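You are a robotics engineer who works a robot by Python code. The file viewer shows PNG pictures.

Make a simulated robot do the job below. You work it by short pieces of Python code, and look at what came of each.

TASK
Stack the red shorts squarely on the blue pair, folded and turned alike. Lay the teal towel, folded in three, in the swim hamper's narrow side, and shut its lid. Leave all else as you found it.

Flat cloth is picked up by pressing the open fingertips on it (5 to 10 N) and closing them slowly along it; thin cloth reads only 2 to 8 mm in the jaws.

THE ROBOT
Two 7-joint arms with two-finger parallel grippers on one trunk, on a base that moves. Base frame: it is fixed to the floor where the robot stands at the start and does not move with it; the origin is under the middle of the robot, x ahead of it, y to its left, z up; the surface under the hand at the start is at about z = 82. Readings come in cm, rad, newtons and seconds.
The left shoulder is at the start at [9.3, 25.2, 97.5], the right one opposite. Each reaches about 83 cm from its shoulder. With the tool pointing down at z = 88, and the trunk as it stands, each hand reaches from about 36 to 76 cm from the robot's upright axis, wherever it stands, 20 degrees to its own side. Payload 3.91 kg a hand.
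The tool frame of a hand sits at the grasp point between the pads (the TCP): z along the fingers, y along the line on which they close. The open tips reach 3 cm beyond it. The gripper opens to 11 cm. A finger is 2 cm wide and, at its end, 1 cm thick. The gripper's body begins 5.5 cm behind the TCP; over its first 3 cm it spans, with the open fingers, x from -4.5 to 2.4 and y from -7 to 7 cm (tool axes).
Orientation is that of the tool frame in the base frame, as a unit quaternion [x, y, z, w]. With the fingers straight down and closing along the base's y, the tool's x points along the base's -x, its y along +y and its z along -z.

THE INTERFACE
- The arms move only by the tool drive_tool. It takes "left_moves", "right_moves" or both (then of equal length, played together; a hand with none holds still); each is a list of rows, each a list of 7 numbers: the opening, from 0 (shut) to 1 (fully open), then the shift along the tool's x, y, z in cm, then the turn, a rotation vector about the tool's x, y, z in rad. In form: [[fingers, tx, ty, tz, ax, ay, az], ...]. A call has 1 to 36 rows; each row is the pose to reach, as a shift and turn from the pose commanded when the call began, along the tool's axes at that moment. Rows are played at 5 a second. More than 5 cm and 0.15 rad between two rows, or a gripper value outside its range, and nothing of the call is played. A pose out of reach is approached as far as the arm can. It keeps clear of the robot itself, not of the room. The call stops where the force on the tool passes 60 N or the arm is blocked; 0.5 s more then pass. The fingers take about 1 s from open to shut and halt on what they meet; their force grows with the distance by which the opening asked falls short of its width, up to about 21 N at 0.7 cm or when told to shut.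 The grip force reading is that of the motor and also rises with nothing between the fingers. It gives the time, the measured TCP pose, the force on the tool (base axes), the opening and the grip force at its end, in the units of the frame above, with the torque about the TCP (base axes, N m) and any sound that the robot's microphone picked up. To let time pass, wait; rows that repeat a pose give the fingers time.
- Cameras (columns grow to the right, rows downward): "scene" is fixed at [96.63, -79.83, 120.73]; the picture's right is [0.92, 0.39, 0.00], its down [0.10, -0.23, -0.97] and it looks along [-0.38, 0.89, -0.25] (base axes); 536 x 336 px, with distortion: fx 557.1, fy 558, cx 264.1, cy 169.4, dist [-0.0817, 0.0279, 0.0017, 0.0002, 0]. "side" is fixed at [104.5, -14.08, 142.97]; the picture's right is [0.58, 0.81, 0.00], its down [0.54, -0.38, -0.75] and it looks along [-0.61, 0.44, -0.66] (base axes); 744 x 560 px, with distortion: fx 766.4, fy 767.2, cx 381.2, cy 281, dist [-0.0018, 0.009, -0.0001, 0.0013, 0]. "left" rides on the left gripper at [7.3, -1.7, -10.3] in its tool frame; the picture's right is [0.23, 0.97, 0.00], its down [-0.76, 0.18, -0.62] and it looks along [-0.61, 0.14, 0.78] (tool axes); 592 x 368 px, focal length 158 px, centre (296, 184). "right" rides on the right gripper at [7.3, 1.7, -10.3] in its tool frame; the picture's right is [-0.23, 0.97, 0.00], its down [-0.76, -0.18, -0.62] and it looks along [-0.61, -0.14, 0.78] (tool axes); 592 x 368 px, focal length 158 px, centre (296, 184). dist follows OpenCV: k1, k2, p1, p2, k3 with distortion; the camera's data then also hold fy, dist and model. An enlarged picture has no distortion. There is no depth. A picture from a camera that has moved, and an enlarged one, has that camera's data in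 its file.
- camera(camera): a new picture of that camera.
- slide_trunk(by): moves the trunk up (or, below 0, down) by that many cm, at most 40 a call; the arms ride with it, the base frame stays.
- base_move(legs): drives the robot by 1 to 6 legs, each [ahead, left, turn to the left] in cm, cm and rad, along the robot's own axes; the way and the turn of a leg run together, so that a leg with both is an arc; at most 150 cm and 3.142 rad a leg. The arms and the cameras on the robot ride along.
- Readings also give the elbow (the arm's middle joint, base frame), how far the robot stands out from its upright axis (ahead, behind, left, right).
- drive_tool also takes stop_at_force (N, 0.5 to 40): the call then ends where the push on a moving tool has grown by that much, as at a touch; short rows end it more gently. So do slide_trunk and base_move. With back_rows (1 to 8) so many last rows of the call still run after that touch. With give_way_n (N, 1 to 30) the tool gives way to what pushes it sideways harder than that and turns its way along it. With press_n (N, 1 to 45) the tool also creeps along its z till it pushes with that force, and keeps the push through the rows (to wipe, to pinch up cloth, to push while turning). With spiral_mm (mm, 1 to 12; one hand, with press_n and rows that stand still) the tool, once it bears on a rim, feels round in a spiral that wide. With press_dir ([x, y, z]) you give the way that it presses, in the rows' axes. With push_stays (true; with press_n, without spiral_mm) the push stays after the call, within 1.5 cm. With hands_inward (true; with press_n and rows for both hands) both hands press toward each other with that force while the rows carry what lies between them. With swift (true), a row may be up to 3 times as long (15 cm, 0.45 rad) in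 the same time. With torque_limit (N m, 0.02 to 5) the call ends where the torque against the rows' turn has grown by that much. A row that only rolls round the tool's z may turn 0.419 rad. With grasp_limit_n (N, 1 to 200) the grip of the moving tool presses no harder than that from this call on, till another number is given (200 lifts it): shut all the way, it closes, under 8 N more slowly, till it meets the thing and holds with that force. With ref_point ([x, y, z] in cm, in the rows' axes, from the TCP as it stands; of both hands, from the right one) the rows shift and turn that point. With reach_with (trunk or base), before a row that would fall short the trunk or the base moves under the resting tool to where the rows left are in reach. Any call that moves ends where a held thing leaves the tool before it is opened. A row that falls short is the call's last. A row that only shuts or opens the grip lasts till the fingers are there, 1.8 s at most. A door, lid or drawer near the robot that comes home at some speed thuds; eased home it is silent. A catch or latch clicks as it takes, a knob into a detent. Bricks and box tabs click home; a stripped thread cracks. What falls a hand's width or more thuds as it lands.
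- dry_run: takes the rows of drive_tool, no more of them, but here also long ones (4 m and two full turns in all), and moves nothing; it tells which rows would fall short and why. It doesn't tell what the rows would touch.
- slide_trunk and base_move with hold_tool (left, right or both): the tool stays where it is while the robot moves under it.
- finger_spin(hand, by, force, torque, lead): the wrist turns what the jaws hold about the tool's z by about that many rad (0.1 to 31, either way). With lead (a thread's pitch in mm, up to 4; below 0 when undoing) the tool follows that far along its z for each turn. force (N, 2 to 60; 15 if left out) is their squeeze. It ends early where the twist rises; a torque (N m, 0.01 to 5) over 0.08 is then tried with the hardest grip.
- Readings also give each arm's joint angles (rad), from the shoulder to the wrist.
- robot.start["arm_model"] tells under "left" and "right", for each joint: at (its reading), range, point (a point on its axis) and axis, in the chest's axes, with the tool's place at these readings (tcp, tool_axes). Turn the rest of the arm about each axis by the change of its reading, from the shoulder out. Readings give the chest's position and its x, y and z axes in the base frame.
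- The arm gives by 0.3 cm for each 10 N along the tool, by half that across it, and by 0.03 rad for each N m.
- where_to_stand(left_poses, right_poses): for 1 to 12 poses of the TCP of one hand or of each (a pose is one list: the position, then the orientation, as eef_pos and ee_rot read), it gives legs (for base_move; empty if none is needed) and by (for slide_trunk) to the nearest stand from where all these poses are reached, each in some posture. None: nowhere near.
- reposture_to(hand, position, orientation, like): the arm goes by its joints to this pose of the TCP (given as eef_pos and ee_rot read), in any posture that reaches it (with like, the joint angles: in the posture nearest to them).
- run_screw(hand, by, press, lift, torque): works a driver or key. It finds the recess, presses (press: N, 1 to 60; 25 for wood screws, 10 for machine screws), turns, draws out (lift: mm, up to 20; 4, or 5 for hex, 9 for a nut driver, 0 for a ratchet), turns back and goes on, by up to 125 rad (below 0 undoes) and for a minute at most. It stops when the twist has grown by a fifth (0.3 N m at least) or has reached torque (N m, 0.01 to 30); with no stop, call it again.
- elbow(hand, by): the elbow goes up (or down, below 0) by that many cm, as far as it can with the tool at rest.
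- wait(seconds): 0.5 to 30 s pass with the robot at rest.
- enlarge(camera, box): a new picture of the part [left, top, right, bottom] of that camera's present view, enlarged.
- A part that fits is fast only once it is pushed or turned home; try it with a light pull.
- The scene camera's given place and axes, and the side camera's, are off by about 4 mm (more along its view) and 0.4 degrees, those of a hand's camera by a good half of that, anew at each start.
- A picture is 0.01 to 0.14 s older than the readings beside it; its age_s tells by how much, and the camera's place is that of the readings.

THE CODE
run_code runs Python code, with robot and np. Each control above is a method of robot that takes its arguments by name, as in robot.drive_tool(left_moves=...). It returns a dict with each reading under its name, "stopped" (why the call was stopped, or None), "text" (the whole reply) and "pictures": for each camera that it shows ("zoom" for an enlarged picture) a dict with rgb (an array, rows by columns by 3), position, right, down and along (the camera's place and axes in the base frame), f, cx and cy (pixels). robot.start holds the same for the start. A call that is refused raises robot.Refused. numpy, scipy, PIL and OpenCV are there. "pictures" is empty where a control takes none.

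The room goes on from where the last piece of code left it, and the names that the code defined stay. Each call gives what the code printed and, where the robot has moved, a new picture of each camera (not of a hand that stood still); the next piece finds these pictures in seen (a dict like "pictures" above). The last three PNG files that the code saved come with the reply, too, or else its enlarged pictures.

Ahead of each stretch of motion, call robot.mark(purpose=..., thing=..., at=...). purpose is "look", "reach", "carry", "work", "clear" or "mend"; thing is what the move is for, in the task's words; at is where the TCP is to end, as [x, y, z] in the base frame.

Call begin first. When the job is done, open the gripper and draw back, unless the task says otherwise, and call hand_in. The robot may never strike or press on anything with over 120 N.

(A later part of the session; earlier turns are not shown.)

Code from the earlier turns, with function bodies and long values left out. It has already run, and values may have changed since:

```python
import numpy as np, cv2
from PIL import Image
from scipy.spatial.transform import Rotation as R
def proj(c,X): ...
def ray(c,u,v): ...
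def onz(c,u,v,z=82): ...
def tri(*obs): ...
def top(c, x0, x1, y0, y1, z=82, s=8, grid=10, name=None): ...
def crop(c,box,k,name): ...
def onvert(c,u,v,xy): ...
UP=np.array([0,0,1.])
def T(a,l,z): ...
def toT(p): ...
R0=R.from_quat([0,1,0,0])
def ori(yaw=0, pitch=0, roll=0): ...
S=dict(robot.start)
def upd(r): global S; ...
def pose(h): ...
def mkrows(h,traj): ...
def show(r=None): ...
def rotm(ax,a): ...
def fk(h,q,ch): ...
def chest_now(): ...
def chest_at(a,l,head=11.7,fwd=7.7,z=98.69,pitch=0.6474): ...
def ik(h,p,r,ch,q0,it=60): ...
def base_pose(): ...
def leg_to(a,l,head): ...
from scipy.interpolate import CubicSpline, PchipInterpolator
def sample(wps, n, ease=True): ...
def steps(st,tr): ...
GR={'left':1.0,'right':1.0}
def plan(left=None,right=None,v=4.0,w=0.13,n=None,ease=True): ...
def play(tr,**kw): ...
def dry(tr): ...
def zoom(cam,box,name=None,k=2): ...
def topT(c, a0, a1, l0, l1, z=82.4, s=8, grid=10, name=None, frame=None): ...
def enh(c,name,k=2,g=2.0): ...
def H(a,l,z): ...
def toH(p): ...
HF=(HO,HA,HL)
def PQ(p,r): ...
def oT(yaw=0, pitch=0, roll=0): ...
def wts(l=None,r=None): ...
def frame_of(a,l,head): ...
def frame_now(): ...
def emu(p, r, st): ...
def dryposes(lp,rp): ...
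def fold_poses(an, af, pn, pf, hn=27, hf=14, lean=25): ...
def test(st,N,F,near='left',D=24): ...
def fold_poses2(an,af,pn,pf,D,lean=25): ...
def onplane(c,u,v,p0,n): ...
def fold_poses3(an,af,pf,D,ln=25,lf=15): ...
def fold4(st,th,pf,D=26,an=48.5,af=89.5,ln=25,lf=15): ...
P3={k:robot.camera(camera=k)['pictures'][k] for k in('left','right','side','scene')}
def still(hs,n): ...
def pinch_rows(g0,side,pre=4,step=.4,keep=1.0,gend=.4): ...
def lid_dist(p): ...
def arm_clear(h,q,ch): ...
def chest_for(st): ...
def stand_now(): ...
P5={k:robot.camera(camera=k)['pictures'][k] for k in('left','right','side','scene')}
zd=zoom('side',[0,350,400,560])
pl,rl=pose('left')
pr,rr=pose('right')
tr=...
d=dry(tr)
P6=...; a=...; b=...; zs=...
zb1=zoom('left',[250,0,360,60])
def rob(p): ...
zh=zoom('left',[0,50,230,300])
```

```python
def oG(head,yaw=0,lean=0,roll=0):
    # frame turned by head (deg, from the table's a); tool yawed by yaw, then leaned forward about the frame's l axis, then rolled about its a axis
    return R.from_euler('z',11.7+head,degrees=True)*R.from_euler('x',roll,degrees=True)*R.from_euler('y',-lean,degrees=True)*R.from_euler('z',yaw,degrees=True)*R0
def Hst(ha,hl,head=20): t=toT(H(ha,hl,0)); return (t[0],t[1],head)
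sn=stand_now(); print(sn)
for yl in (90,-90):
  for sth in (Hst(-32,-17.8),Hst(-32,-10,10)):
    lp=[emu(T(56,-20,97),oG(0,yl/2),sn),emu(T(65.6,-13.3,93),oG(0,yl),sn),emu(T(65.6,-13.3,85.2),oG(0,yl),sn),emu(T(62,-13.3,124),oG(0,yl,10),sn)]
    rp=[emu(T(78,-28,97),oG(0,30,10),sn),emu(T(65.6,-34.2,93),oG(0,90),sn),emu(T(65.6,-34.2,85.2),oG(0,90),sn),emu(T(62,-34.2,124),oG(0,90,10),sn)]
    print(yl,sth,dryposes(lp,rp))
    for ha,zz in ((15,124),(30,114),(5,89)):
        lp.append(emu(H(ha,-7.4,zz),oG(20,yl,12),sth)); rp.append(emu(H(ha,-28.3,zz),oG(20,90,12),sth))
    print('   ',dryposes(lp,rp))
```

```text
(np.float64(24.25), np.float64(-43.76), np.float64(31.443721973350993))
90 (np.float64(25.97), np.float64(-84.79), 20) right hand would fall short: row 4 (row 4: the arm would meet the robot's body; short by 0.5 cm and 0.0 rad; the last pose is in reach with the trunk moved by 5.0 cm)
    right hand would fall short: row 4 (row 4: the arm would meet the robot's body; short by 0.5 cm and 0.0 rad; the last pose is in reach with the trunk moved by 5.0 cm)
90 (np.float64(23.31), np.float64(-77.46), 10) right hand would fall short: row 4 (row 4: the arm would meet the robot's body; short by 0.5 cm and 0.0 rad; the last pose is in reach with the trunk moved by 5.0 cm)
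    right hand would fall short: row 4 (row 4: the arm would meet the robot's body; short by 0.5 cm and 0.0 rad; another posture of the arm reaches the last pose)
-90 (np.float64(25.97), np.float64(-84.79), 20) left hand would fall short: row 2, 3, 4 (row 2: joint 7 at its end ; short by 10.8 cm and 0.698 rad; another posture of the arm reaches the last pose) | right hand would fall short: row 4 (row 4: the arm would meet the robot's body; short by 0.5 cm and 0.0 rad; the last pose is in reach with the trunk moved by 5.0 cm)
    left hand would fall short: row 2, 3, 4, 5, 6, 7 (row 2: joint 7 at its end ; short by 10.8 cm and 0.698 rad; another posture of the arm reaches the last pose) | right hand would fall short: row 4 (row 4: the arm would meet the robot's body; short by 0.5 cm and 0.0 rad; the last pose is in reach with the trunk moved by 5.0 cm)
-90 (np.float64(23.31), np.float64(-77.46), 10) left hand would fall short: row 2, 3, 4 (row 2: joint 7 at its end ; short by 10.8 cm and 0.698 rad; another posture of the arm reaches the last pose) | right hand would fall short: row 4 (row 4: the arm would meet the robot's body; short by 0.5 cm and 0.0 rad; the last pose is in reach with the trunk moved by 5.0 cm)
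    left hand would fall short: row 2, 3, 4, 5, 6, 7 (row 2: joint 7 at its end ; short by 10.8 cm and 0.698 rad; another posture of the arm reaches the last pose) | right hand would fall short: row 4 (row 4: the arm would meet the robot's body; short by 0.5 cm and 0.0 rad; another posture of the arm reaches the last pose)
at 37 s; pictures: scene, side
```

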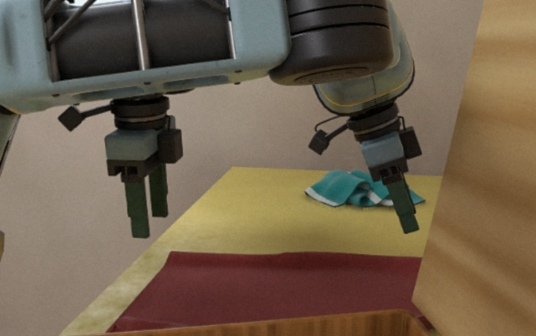

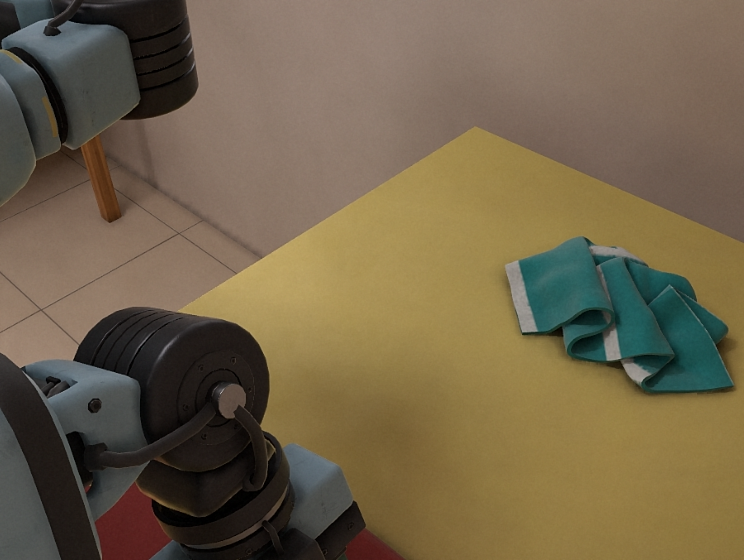

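```python
g=6.5/11
tr=plan(left=[(T(54.5,-21,97),oG(0,45),g),(T(65.6,-13.3,92),oG(0,90),g)],right=[(T(77,-29.5,96.5),oG(0,40,12),g),(T(65.6,-34.2,92),oG(0,90),g)],w=.145)
def handpts(p,r):
    pts=[[0,0,3],[0,0,-5],[-4.5,0,-7],[0,7,-7],[0,-7,-7],[7.3,0,-10.3],[0,0,-14],[0,0,-19]]
    return np.array([p+r.apply(x) for x in pts])
def hh_clear(tr):
    return [round(float(np.linalg.norm(handpts(a[0],a[1])[:,None]-handpts(b[0],b[1])[None],axis=2).min()),1) for a,b in zip(tr['left'],tr['right'])]
def lid_clear(t): return min(min(lid_dist(p) for p in handpts(a[0],a[1])) for a in t)
d=dry(tr); print(len(tr['left']),d,hh_clear(tr),lid_clear(tr['right']))
if d.startswith('every') and min(hh_clear(tr))>8.5 and lid_clear(tr['right'])>5:
    robot.mark(purpose='reach',thing='red shorts',at=[float(x) for x in T(65.6,-34.2,85.3)])
    r=play(tr)
    P7={k:robot.camera(camera=k)['pictures'][k] for k in('left','right','side','scene')}
    a=topT(P7['left'],40,100,-30,0,z=83.5,s=14,grid=2); b=topT(P7['right'],40,100,-48,-5,z=83,s=14,grid=2)
    Image.fromarray(np.clip(np.hstack([a,b])*1.5,0,255).astype(np.uint8)).save('b.png')
```

```text
15 every row is in reach [19.1, 16.9, 15.0, 14.0, 14.1, 12.5, 12.6, 9.2, 7.7, 9.3, 11.1, 10.9, 10.6, 9.6, 9.7] 10.12380939674894
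at 37 s; pictures: scene, side
```

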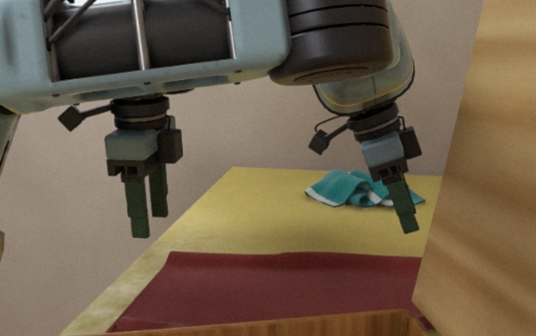

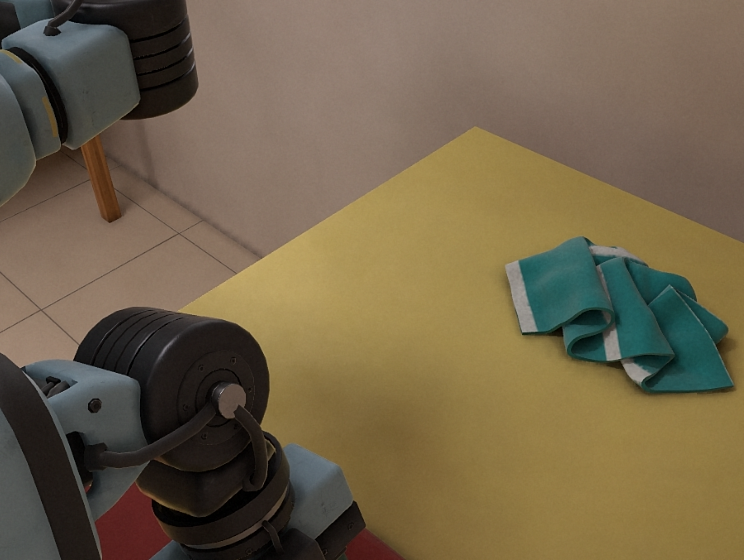

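```python
tr=plan(left=[(T(53,-18,97),oG(0,42),g),(T(65.6,-13.3,92),oG(0,90),g)],right=[(T(78,-31,96.5),oG(0,45,12),g),(T(65.6,-34.2,92),oG(0,90),g)],w=.145)
d=dry(tr); print(len(tr['left']),d,hh_clear(tr),lid_clear(tr['right']))
if d.startswith('every') and min(hh_clear(tr))>8.5 and lid_clear(tr['right'])>5:
    robot.mark(purpose='reach',thing='red shorts',at=[float(x) for x in T(65.6,-34.2,85.3)])
    r=play(tr)
    P7={k:robot.camera(camera=k)['pictures'][k] for k in('left','right','side','scene')}
    a=topT(P7['left'],40,100,-30,0,z=83.5,s=14,grid=2); b=topT(P7['right'],40,100,-48,-5,z=83,s=14,grid=2)
    Image.fromarray(np.clip(np.hstack([a,b])*1.5,0,255).astype(np.uint8)).save('b.png')
```

```text
15 every row is in reach [19.2, 17.3, 16.2, 16.7, 16.4, 16.5, 15.1, 13.4, 12.6, 13.3, 14.4, 13.2, 12.1, 10.3, 9.7] 8.47376414391702
t 40.9 stopped None base [32.62, -37.93, 0.753] chest [35.48, -35.54, 118.22]
  left [66.84, 0.18, 92.03] T [ 65.49 -13.38  92.03] F [0.2, 0.2, 0.1] gap 6.45 gf 0.2 q [1.817, 0.305, -1.552, 1.531, -1.719, 1.543, -0.894] elb [38.2, 11.39, 112.5]
  right [71.19, -20.14, 91.95] T [ 65.63 -34.16  91.95] F [0.2, 0.0, 0.0] gap 6.38 gf 0.1 q [2.082, 0.618, -1.911, 2.094, 1.51, -1.286, 0.447] elb [86.59, -45.4, 119.68]
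   err left [-0.09 -0.1   0.03] 0.006
   err right [ 0.02  0.05 -0.05] 0.002
at 41 s; pictures: scene, right, left, side, b.png
```

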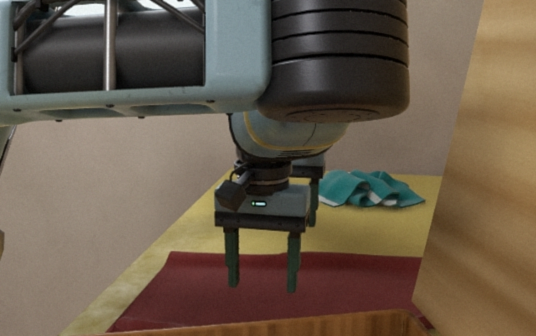

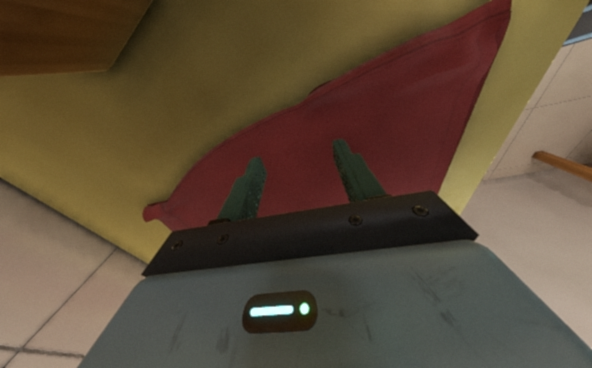

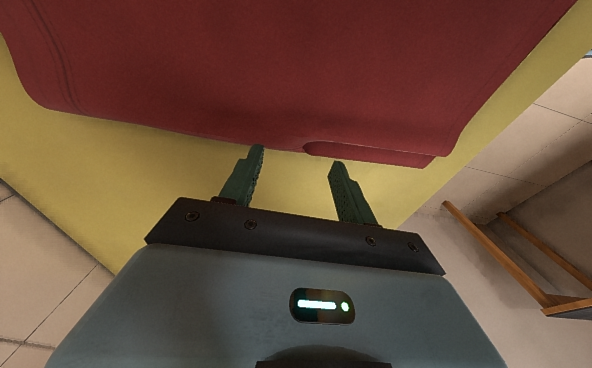

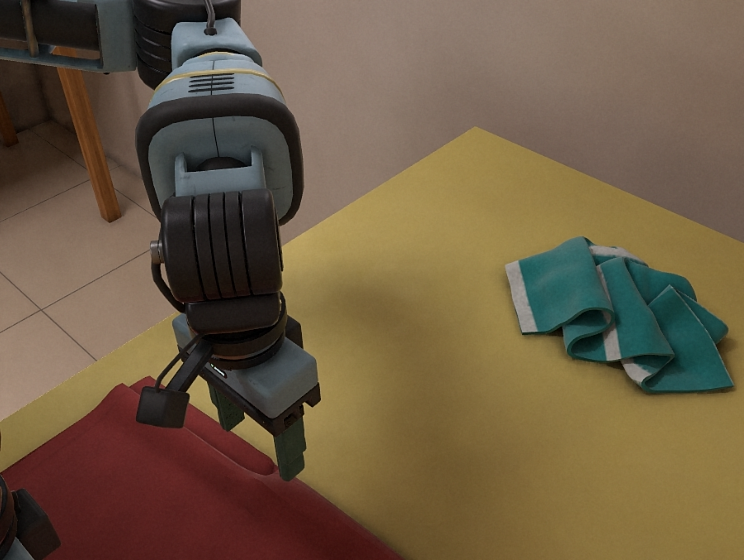

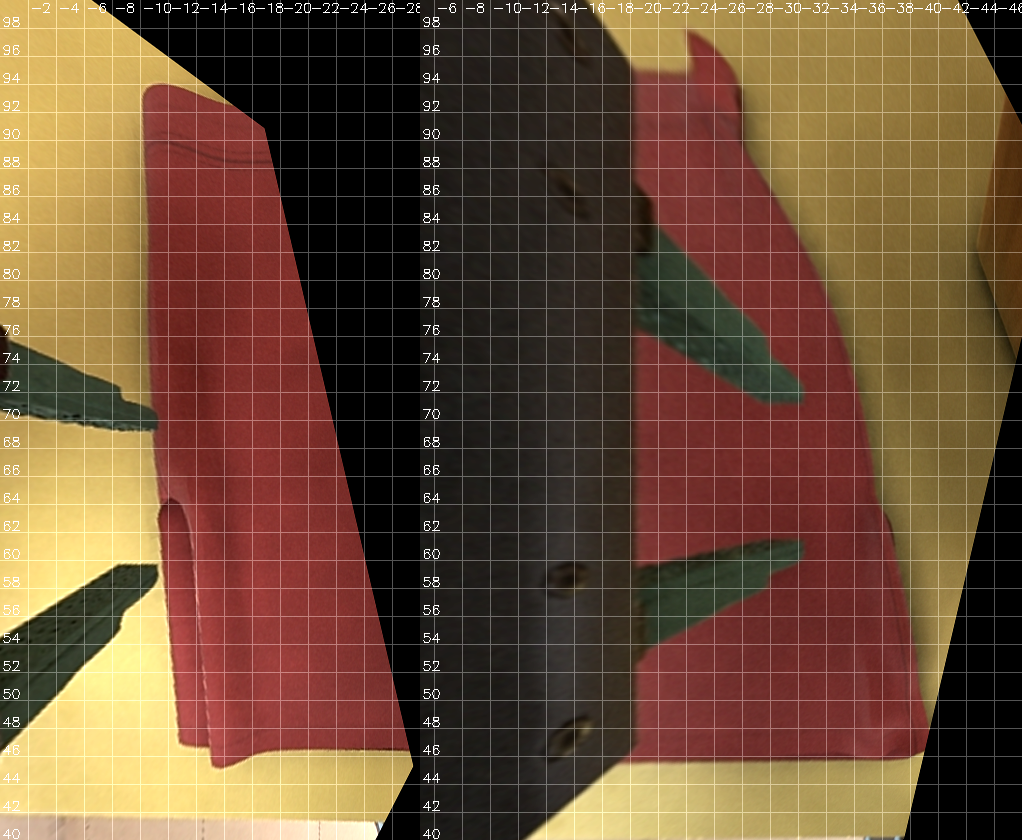

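```python
tr=plan(left=[(T(65.7,-14.5,85.8),oG(0,90),g)],right=[(T(65.7,-34.0,86.0),oG(0,90),g)],v=2.0)
d=dry(tr); print(d)
if d.startswith('every'):
    r=play(tr)
    r=upd(robot.drive_tool(left_moves=pinch_rows(6.5,0,pre=6),right_moves=pinch_rows(6.5,0,pre=6),press_n=8)); show(r); GR['left']=GR['right']=0
    zl=zoom('left',[180,70,420,220]); enh(zl,'a.png',2,1.5); zr=zoom('right',[180,70,420,220]); enh(zr,'b.png',2,1.5)
```

```text
every row is in reach
t 42.2 stopped None base [32.62, -37.93, 0.753] chest [35.5, -35.54, 118.17]
  left [67.3, -0.82, 85.84] T [ 65.74 -14.45  85.84] F [0.0, 0.4, 0.5] gap 6.45 gf 0.0 q [1.723, 0.269, -1.604, 1.468, -1.798, 1.447, -0.904] elb [38.79, 10.28, 109.21]
  right [71.25, -20.03, 86.07] T [ 65.71 -34.06  86.07] F [-0.1, -0.2, 0.4] gap 6.38 gf 0.1 q [1.984, 0.583, -1.984, 2.033, 1.389, -1.203, 0.461] elb [86.39, -44.3, 116.59]
   err left [0.02 0.06 0.04] 0.003
   err right [ 0.02 -0.06  0.07] 0.003
t 47.1 stopped None base [32.62, -37.93, 0.753] chest [35.44, -35.58, 118.17]
  left [67.35, -0.85, 84.98] T [ 65.78 -14.49  84.98] F [-0.9, 0.3, 8.2] gap 1.32 gf 19.1 q [1.709, 0.262, -1.609, 1.45, -1.805, 1.435, -0.909] elb [38.91, 9.99, 108.8]
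  right [71.24, -19.9, 86.05] T [ 65.72 -33.93  86.05] F [0.9, 0.8, 8.7] gap 1.16 gf 20.7 q [1.977, 0.581, -1.979, 2.03, 1.382, -1.206, 0.459] elb [86.4, -44.29, 116.4]
at 47 s; pictures: scene, right, left, side, a.png, b.png
```

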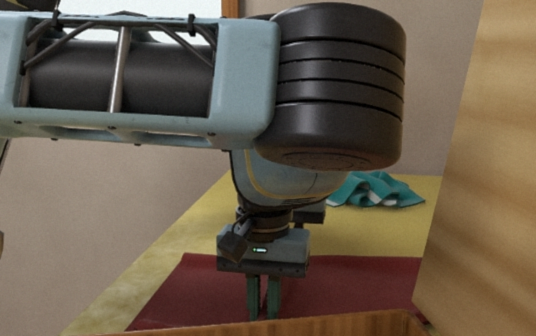

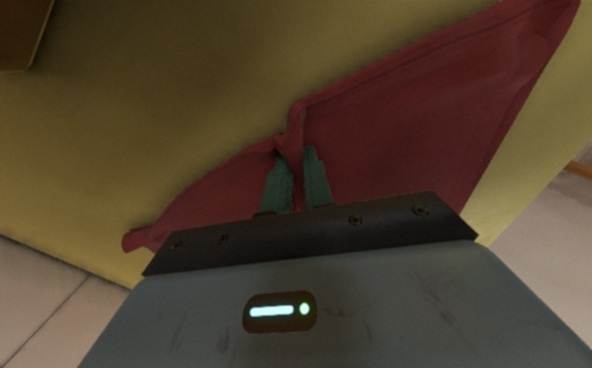

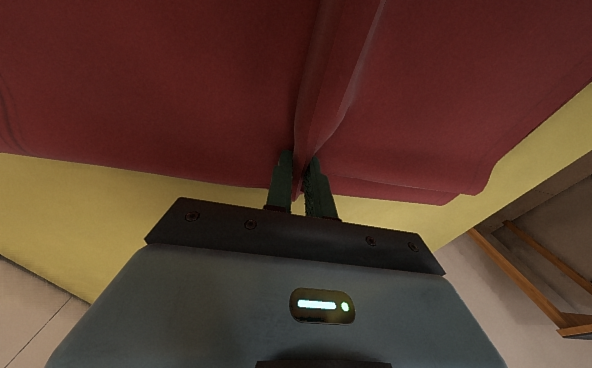

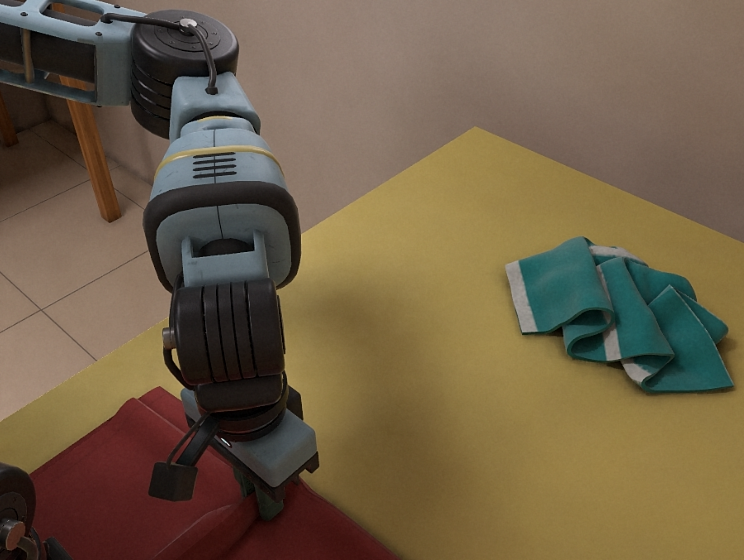

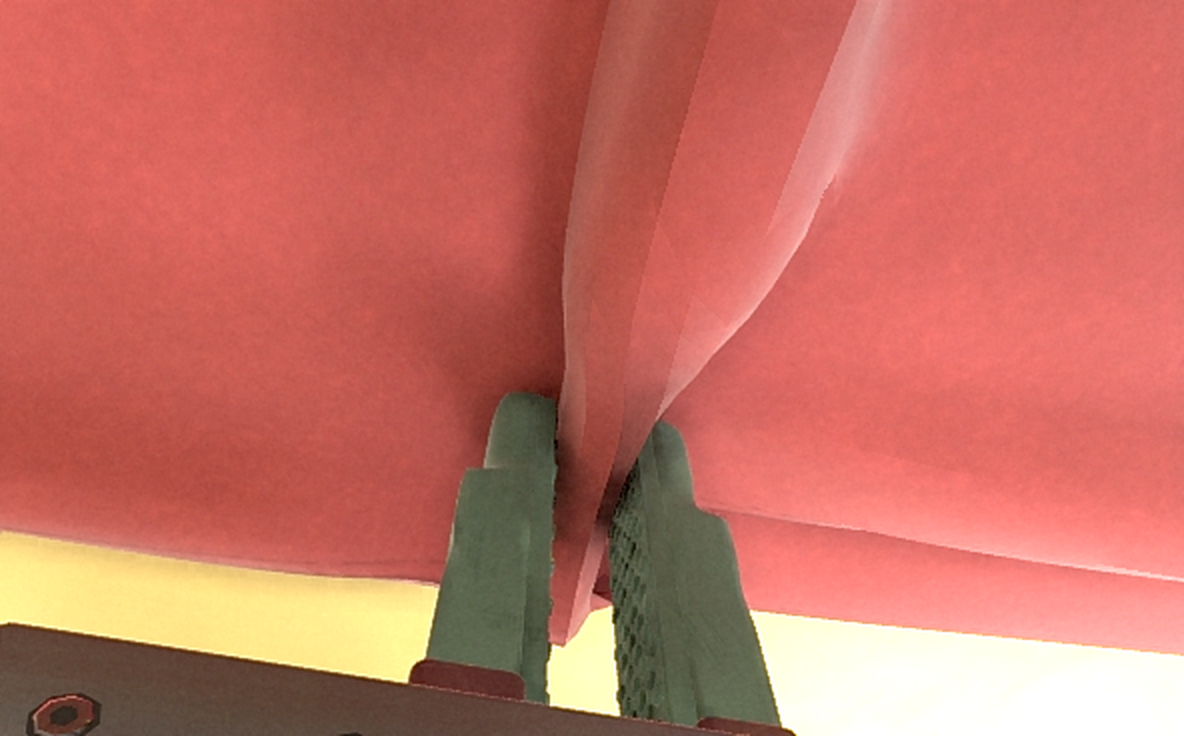

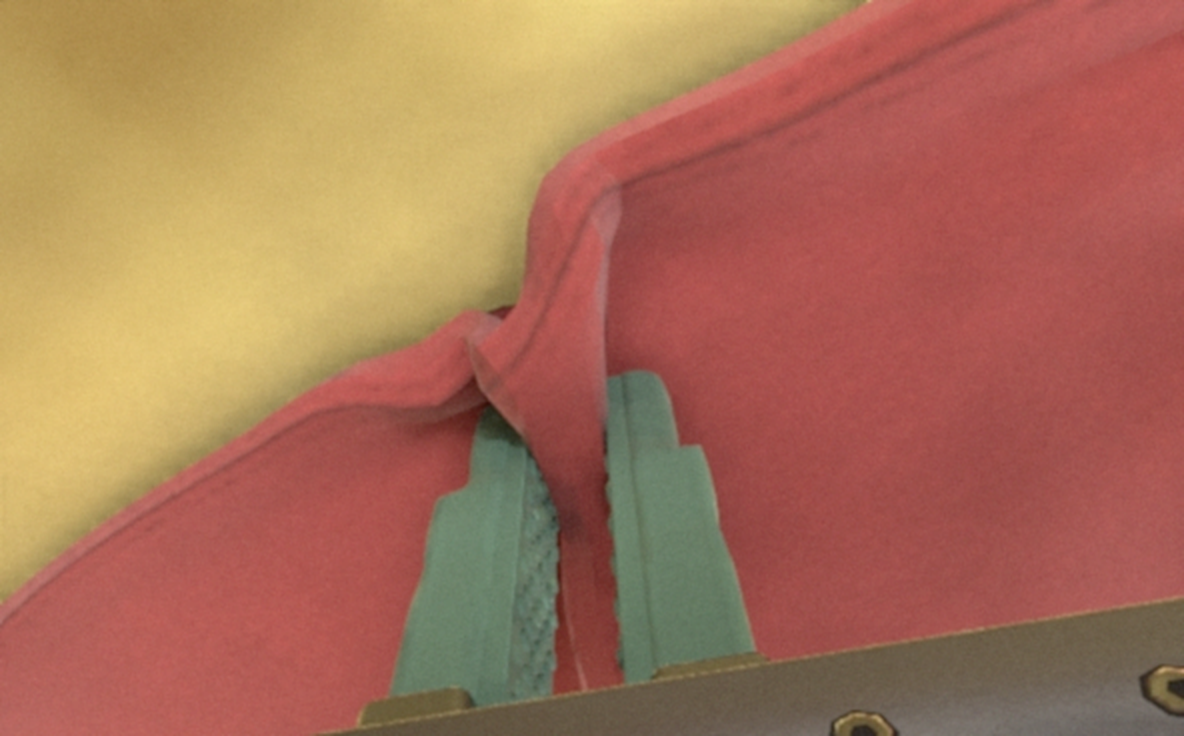

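```python
robot.mark(purpose='carry',thing='red shorts',at=[float(x) for x in H(5,-28,88)])
tr=plan(left=[(T(65.8,-14.5,97),oG(0,90),0)],right=[(T(65.8,-33.95,98),oG(0,90),0)],v=2.2)
r=play(tr)
zs=zoom('scene',[90,130,440,336]); enh(zs,'a.png',2,1.3)
```

```text
t 49.0 stopped None base [32.62, -37.93, 0.753] chest [35.48, -35.55, 118.27]
  left [67.29, -0.87, 96.68] T [ 65.72 -14.5   96.68] F [0.0, -0.7, -0.7] gap 0.78 gf 7.9 q [1.876, 0.286, -1.501, 1.545, -1.662, 1.616, -0.862] elb [39.0, 11.2, 114.69]
  right [71.37, -19.96, 97.65] T [ 65.84 -34.02  97.65] F [-0.3, 0.8, -0.8] gap 0.97 gf 20.3 q [2.175, 0.634, -1.833, 2.098, 1.655, -1.372, 0.41] elb [86.4, -46.2, 122.6]
   err left [-0.08 -0.01 -0.32] 0.006
   err right [ 0.05 -0.06 -0.35] 0.008
at 49 s; pictures: scene, right, left, side, a.png
```

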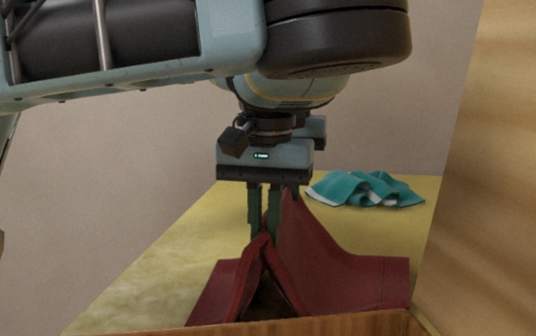

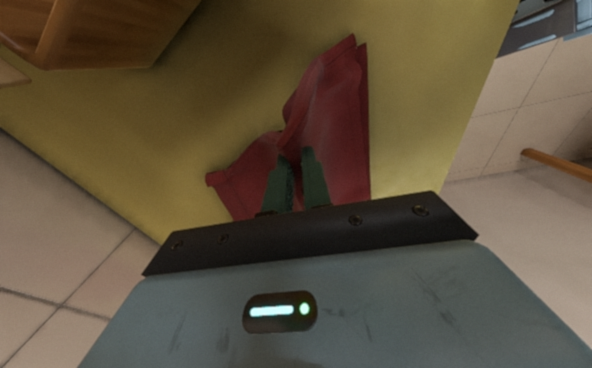

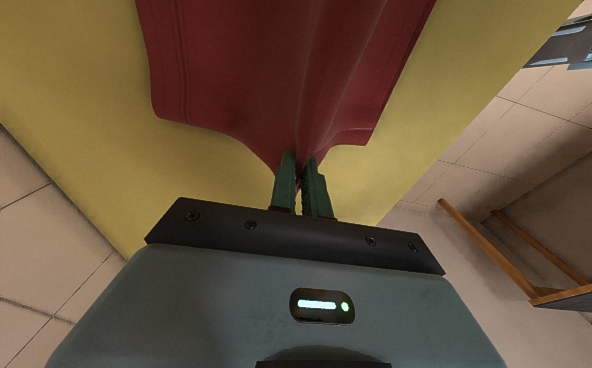

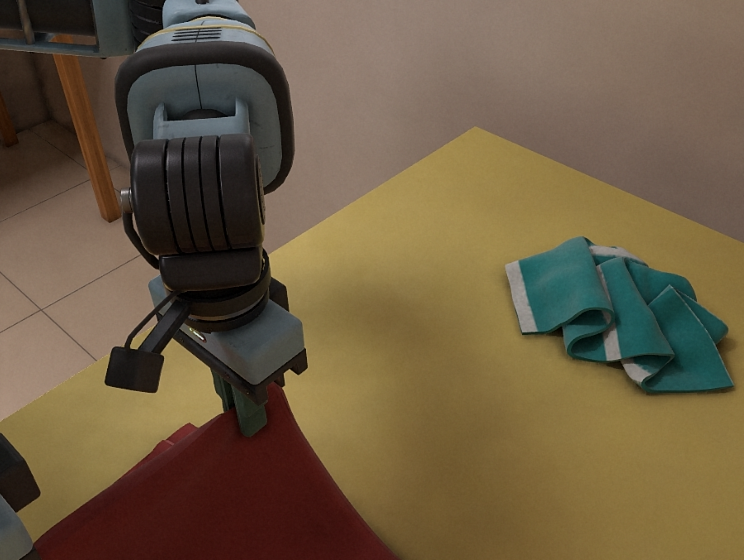

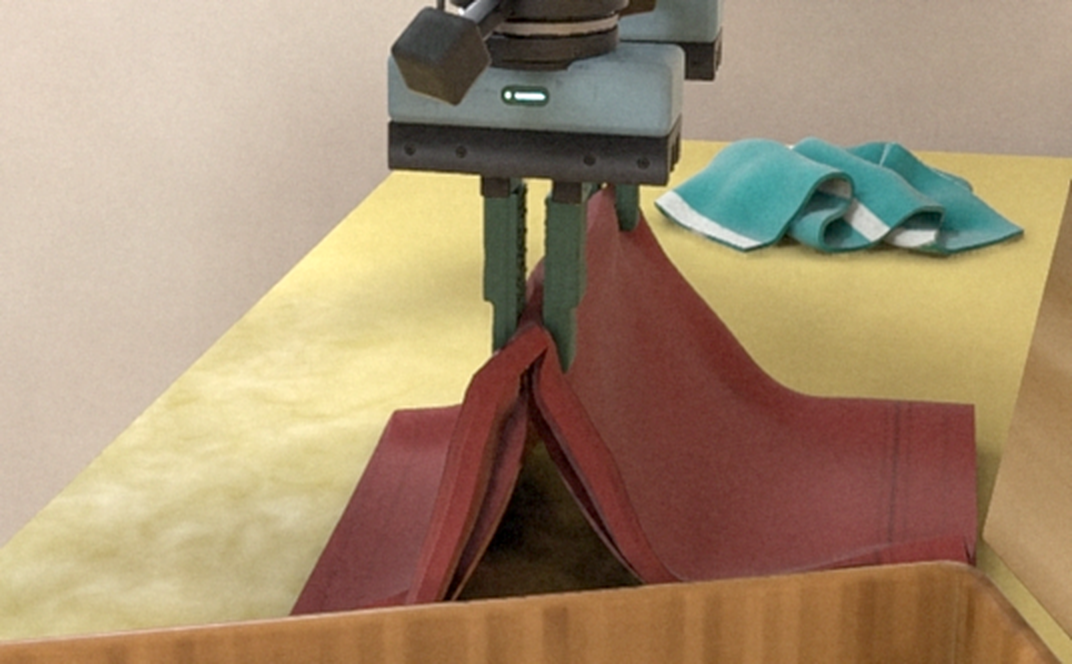

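```python
def pairposes(c,head,lean,W,dz,yaw=(90,90),g=(0,0)):
    l=R.from_euler('z',11.7+head,degrees=True).apply([0,1,0])
    return (c+l*W/2-UP*dz/2,oG(head,yaw[0],lean),g[0]),(c-l*W/2+UP*dz/2,oG(head,yaw[1],lean),g[1])
def pairplan(wps,v=3.5,w=.12,n=None,yaw=(90,90),ease=True):
    # wps: rows of [x,y,z,head,lean,W,dz] incl. the start
    X=np.array(wps,float)
    d=np.maximum(np.linalg.norm(np.diff(X[:,:3],axis=0),axis=1),.45*np.linalg.norm(np.diff(X[:,3:5],axis=0),axis=1))+1e-3
    s=np.r_[0,np.cumsum(d)]/d.sum(); f=PchipInterpolator(s,X)
    for k in ([n] if n else range(1,70)):
        u=np.arange(1,k+1)/k
        if ease: u=0.45*u+0.55*(3*u*u-2*u**3)
        Y=f(np.clip(u,0,s[-1])); pp=[pairposes(y[:3],*y[3:],yaw=yaw) for y in Y]
        tr={'left':[p[0] for p in pp],'right':[p[1] for p in pp]}
        if all(a<=v and b<=w for a,b in [steps(pose(h),tr[h]) for h in tr]): break
    return tr
def pairnow(lean):
    pl,pr=pose('left')[0],pose('right')[0]; d=pl-pr
    return [*((pl+pr)/2),np.degrees(np.arctan2(-d[0],d[1]))-11.7,lean,np.linalg.norm(d[:2]),-d[2]]
def fromrob(x,y,z):
    p0,r0=frame_now(); return p0+r0.apply([x,y,z])
s0=pairnow(0); print(np.round(s0,2)); hd=stand_now()[2]
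tr=pairplan([s0,[s0[0],s0[1],110,3,0,19.6,.8],[*fromrob(48,-3,124),hd,8,19.6,.6]],v=3)
d=dry(tr); print(len(tr['left']),d)
if d.startswith('every'):
    r=play(tr); print(arm_clear('right',S['right_joint angles'],chest_now()))
    zs=zoom('scene',[100,0,440,260]); enh(zs,'a.png',2,1.3)
```

```text
[ 69.33 -10.42  97.16   0.36   0.    19.52   0.97]
12 every row is in reach
t 51.9 stopped None base [32.62, -37.93, 0.753] chest [35.52, -35.45, 118.11]
  left [63.0, -0.1, 123.65] T [ 61.67 -12.87 123.65] F [0.3, -0.1, -1.7] gap 0.77 gf 7.7 q [2.468, 0.36, -1.475, 1.529, -1.239, 1.794, -0.354] elb [34.1, 9.91, 132.89]
  right [76.46, -14.37, 124.28] T [ 71.96 -29.58 124.28] F [-0.3, 0.4, -1.2] gap 0.92 gf 19.8 q [2.508, 0.496, -1.515, 1.592, 1.93, -1.805, -0.421] elb [82.31, -44.19, 133.11]
   err left [ 0.01  0.04 -0.05] 0.009
   err right [ 0.06  0.08 -0.02] 0.007
(20.3, array([ 71.64, -60.  , 133.14]), array([ 69.63, -30.87, 143.13]))
at 52 s; pictures: scene, right, left, side, a.png
```

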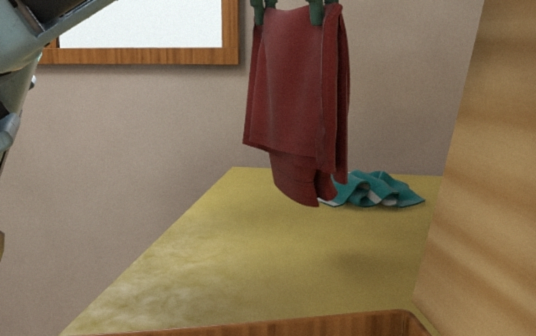

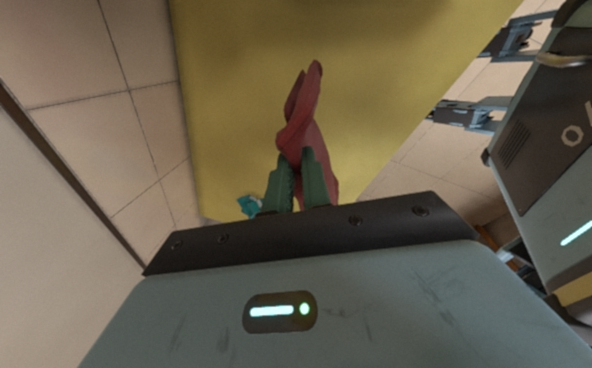

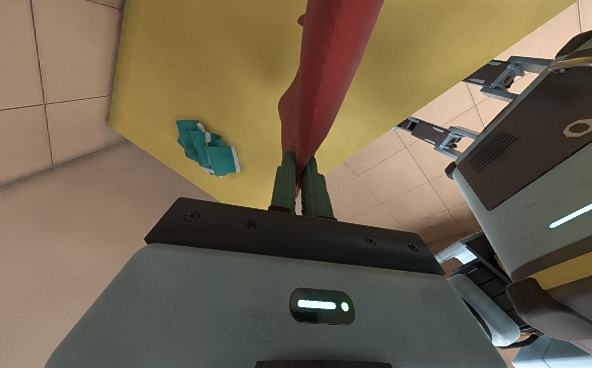

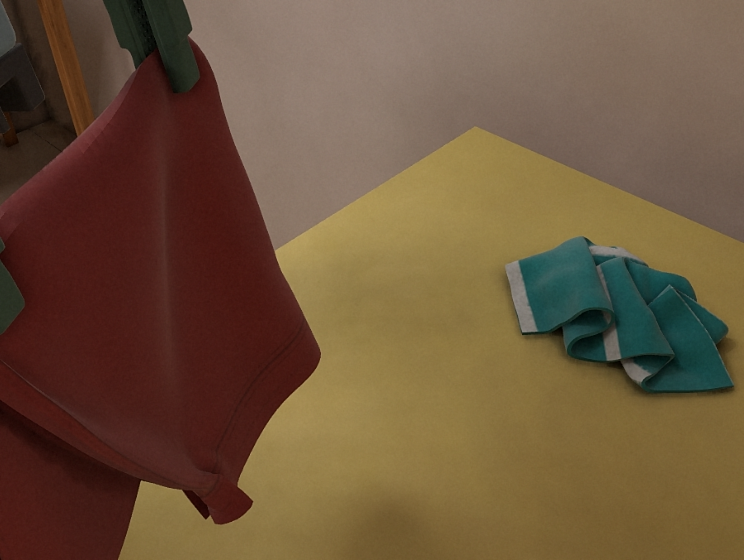

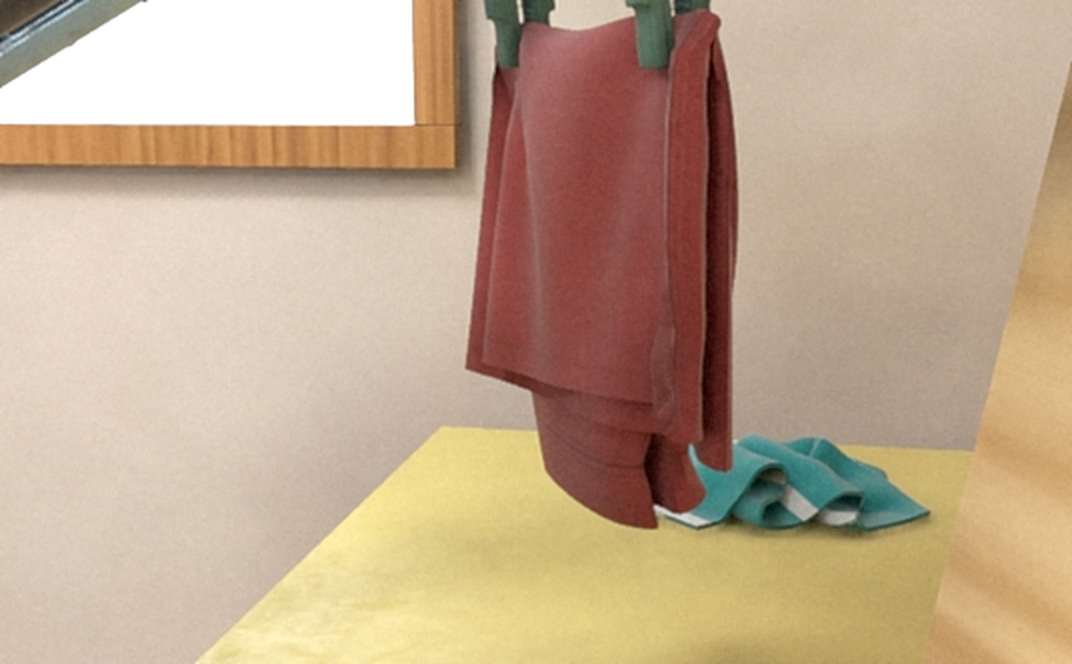

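```python
P8={k:robot.camera(camera=k)['pictures'][k] for k in('left','right','side','scene')}
X1,e1=tri((P8['side'],250,505),(zs,705/2,500/2)); X2,e2=tri((P8['side'],208,518),(zs,657/2,527/2)); print(rob(X1),e1,rob(X2),e2)
sth=Hst(-32,-14.8); print(sth)
if min(X1[2],X2[2])>94:
    r=upd(robot.base_move(legs=[leg_to(sth[0],sth[1],11.7+sth[2])])); show(r)
    print(toH(pose('left')[0]),toH(pose('right')[0]),pairnow(8))
```

```text
[54.5 -5.3 97.2] [0.26, 0.26] [51.4 -5.9 95.9] [0.03, 0.03]
(np.float64(24.95), np.float64(-81.97), 20)
t 58.0 stopped None base [41.61, -74.9, 0.565] chest [44.72, -73.17, 118.09]
  left [78.49, -43.69, 123.63] T [ 68.   -58.7  123.63] F [0.2, -0.5, -1.4] gap 0.77 gf 7.5 q [2.468, 0.36, -1.475, 1.527, -1.239, 1.794, -0.354] elb [52.09, -28.3, 132.89]
  right [88.93, -60.3, 124.24] T [ 74.85 -77.08 124.24] F [-0.1, 0.5, -1.0] gap 0.92 gf 19.8 q [2.506, 0.496, -1.517, 1.592, 1.93, -1.805, -0.419] elb [88.9, -90.69, 133.1]
[ 16.41  -7.66 123.63] [ 16.57 -27.28 124.24] [np.float64(83.71000000000001), np.float64(-51.995), np.float64(123.935), np.float64(20.450882227345733), 8, np.float64(19.618504020439484), np.float64(0.6099999999999994)]
at 58 s; pictures: scene, right, left, side
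```

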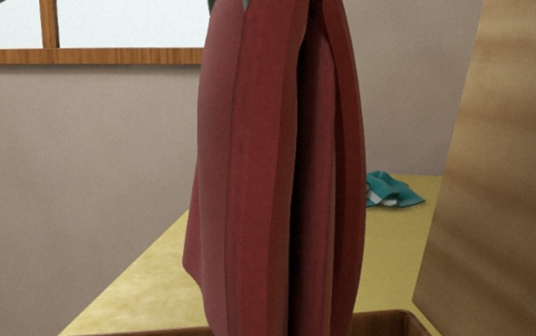

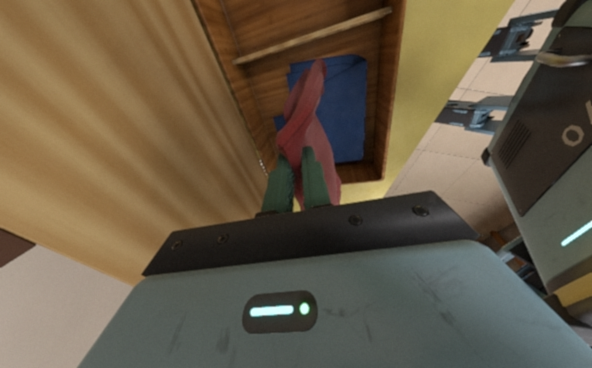

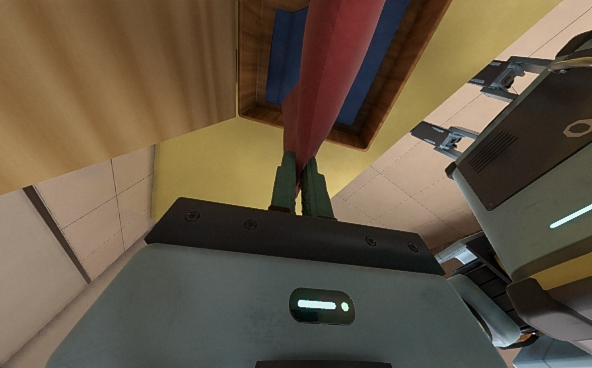

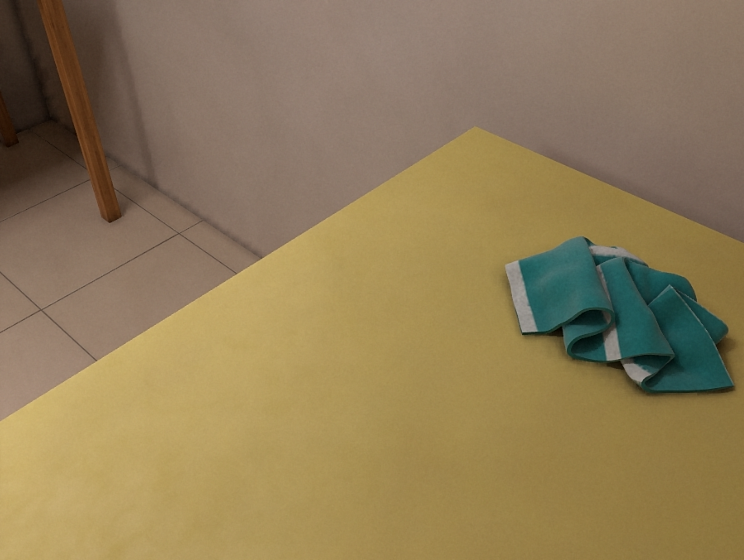

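```python
P9={k:robot.camera(camera=k)['pictures'][k] for k in('left','right','side','scene')}
zl=zoom('left',[220,0,460,170]); zr=zoom('right',[200,0,420,215])
a=topT(zl,-4,40,-42,4,z=84.3,s=14,grid=2,frame=HF); b=topT(zr,-4,40,-42,4,z=84.3,s=14,grid=2,frame=HF)
Image.fromarray(np.clip(np.hstack([a,b])*1.5,0,255).astype(np.uint8)).save('b.png')
enh(zr,'a.png',2,1.3)
def HP(ha,hl,z,lean,W=19.6,dz=.6): return [*H(ha,hl,z),20,lean,W,dz]
s0=pairnow(8)
trA=pairplan([s0,HP(25.5,-17.7,121,10),HP(28,-17.7,114,12)],v=2.5); print(len(trA['left']),dry(trA),lid_clear(trA['left']))
```

```text
9 every row is in reach 6.7086554274133015
at 60 s; pictures: scene, side, b.png, a.png
```

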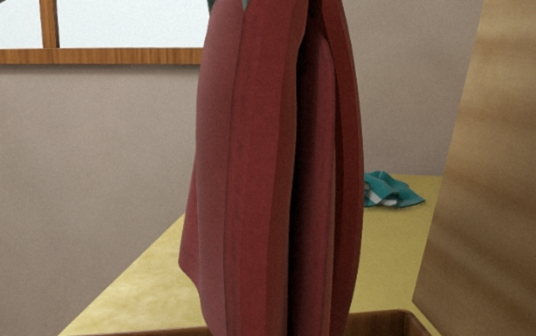

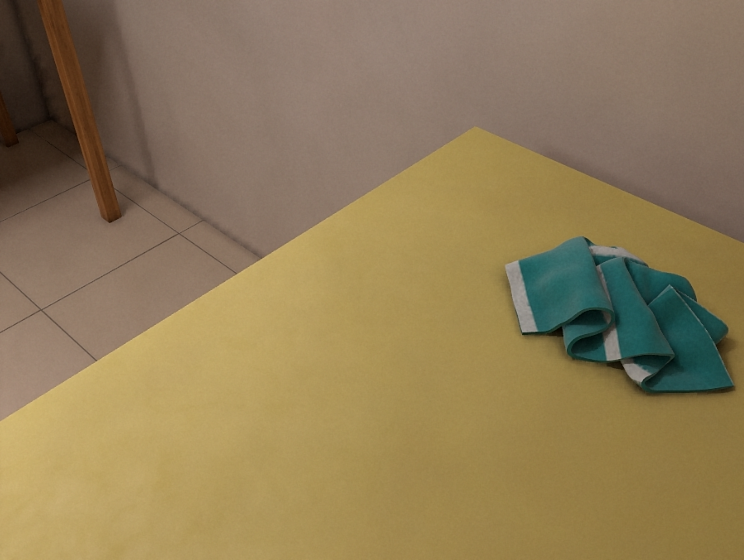

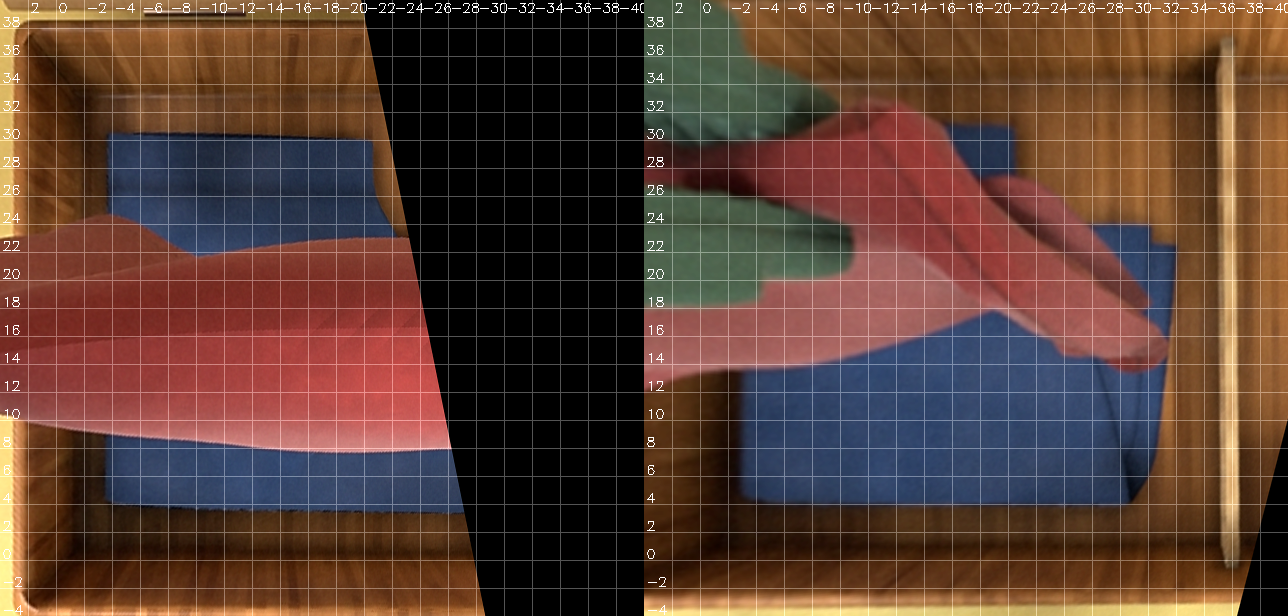

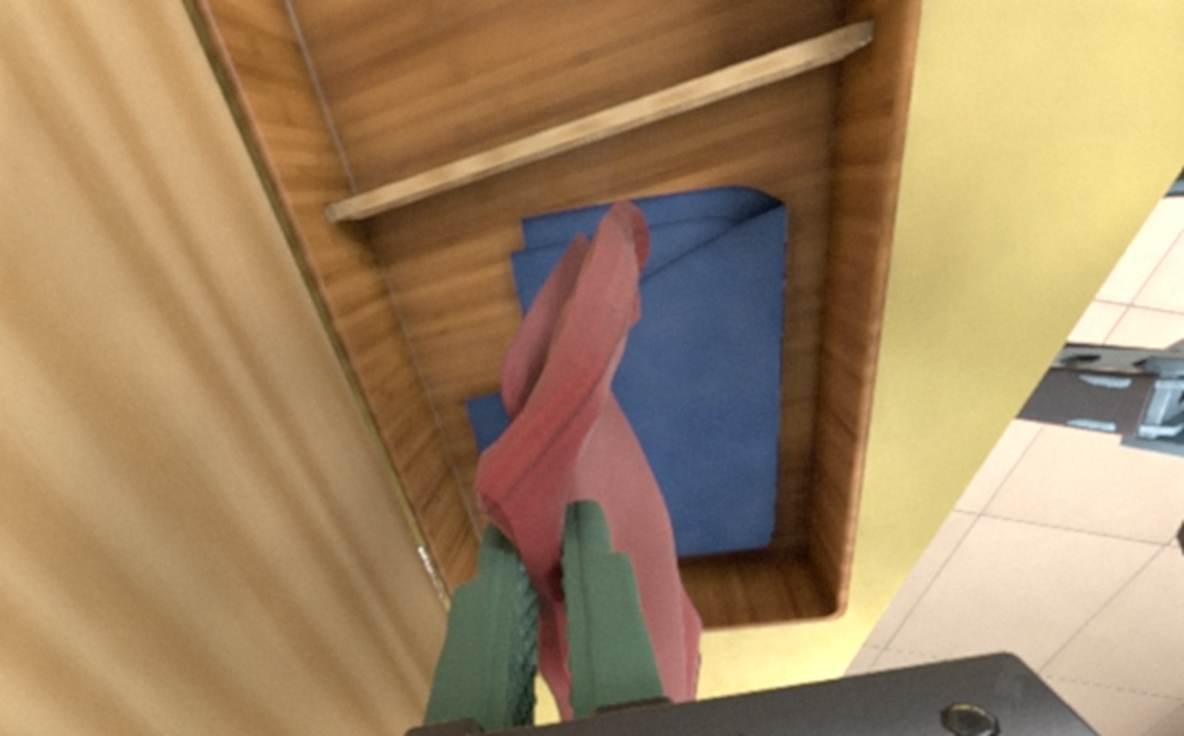

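```python
trA=pairplan([s0,HP(25,-17.7,121,10),HP(27.5,-17.7,114,12),HP(27.3,-17.7,111.5,12)],v=2.2); d=dry(trA); print(len(trA['left']),d)
if d.startswith('every'):
    r=play(trA)
    zl=zoom('left',[150,0,460,200]); zr=zoom('right',[150,0,460,215])
    enh(zl,'a.png',2,1.3); enh(zr,'b.png',2,1.3)
```

```text
12 every row is in reach
t 63.3 stopped None base [41.61, -74.91, 0.565] chest [44.66, -73.18, 118.28]
  left [87.86, -38.17, 111.19] T [ 78.29 -55.19 111.19] F [-0.5, -0.6, -1.0] gap 0.77 gf 8.1 q [2.234, 0.286, -1.606, 1.323, -1.511, 1.566, -0.543] elb [56.21, -28.51, 126.0]
  right [98.12, -54.82, 111.77] T [ 84.96 -73.58 111.77] F [-0.2, 0.6, -0.8] gap 0.92 gf 20.0 q [2.267, 0.436, -1.637, 1.421, 1.655, -1.56, -0.588] elb [91.09, -87.2, 126.48]
   err left [-0.02  0.01 -0.01] 0.005
   err right [-0.06  0.03 -0.03] 0.008
at 63 s; pictures: scene, right, left, side, a.png, b.png
```

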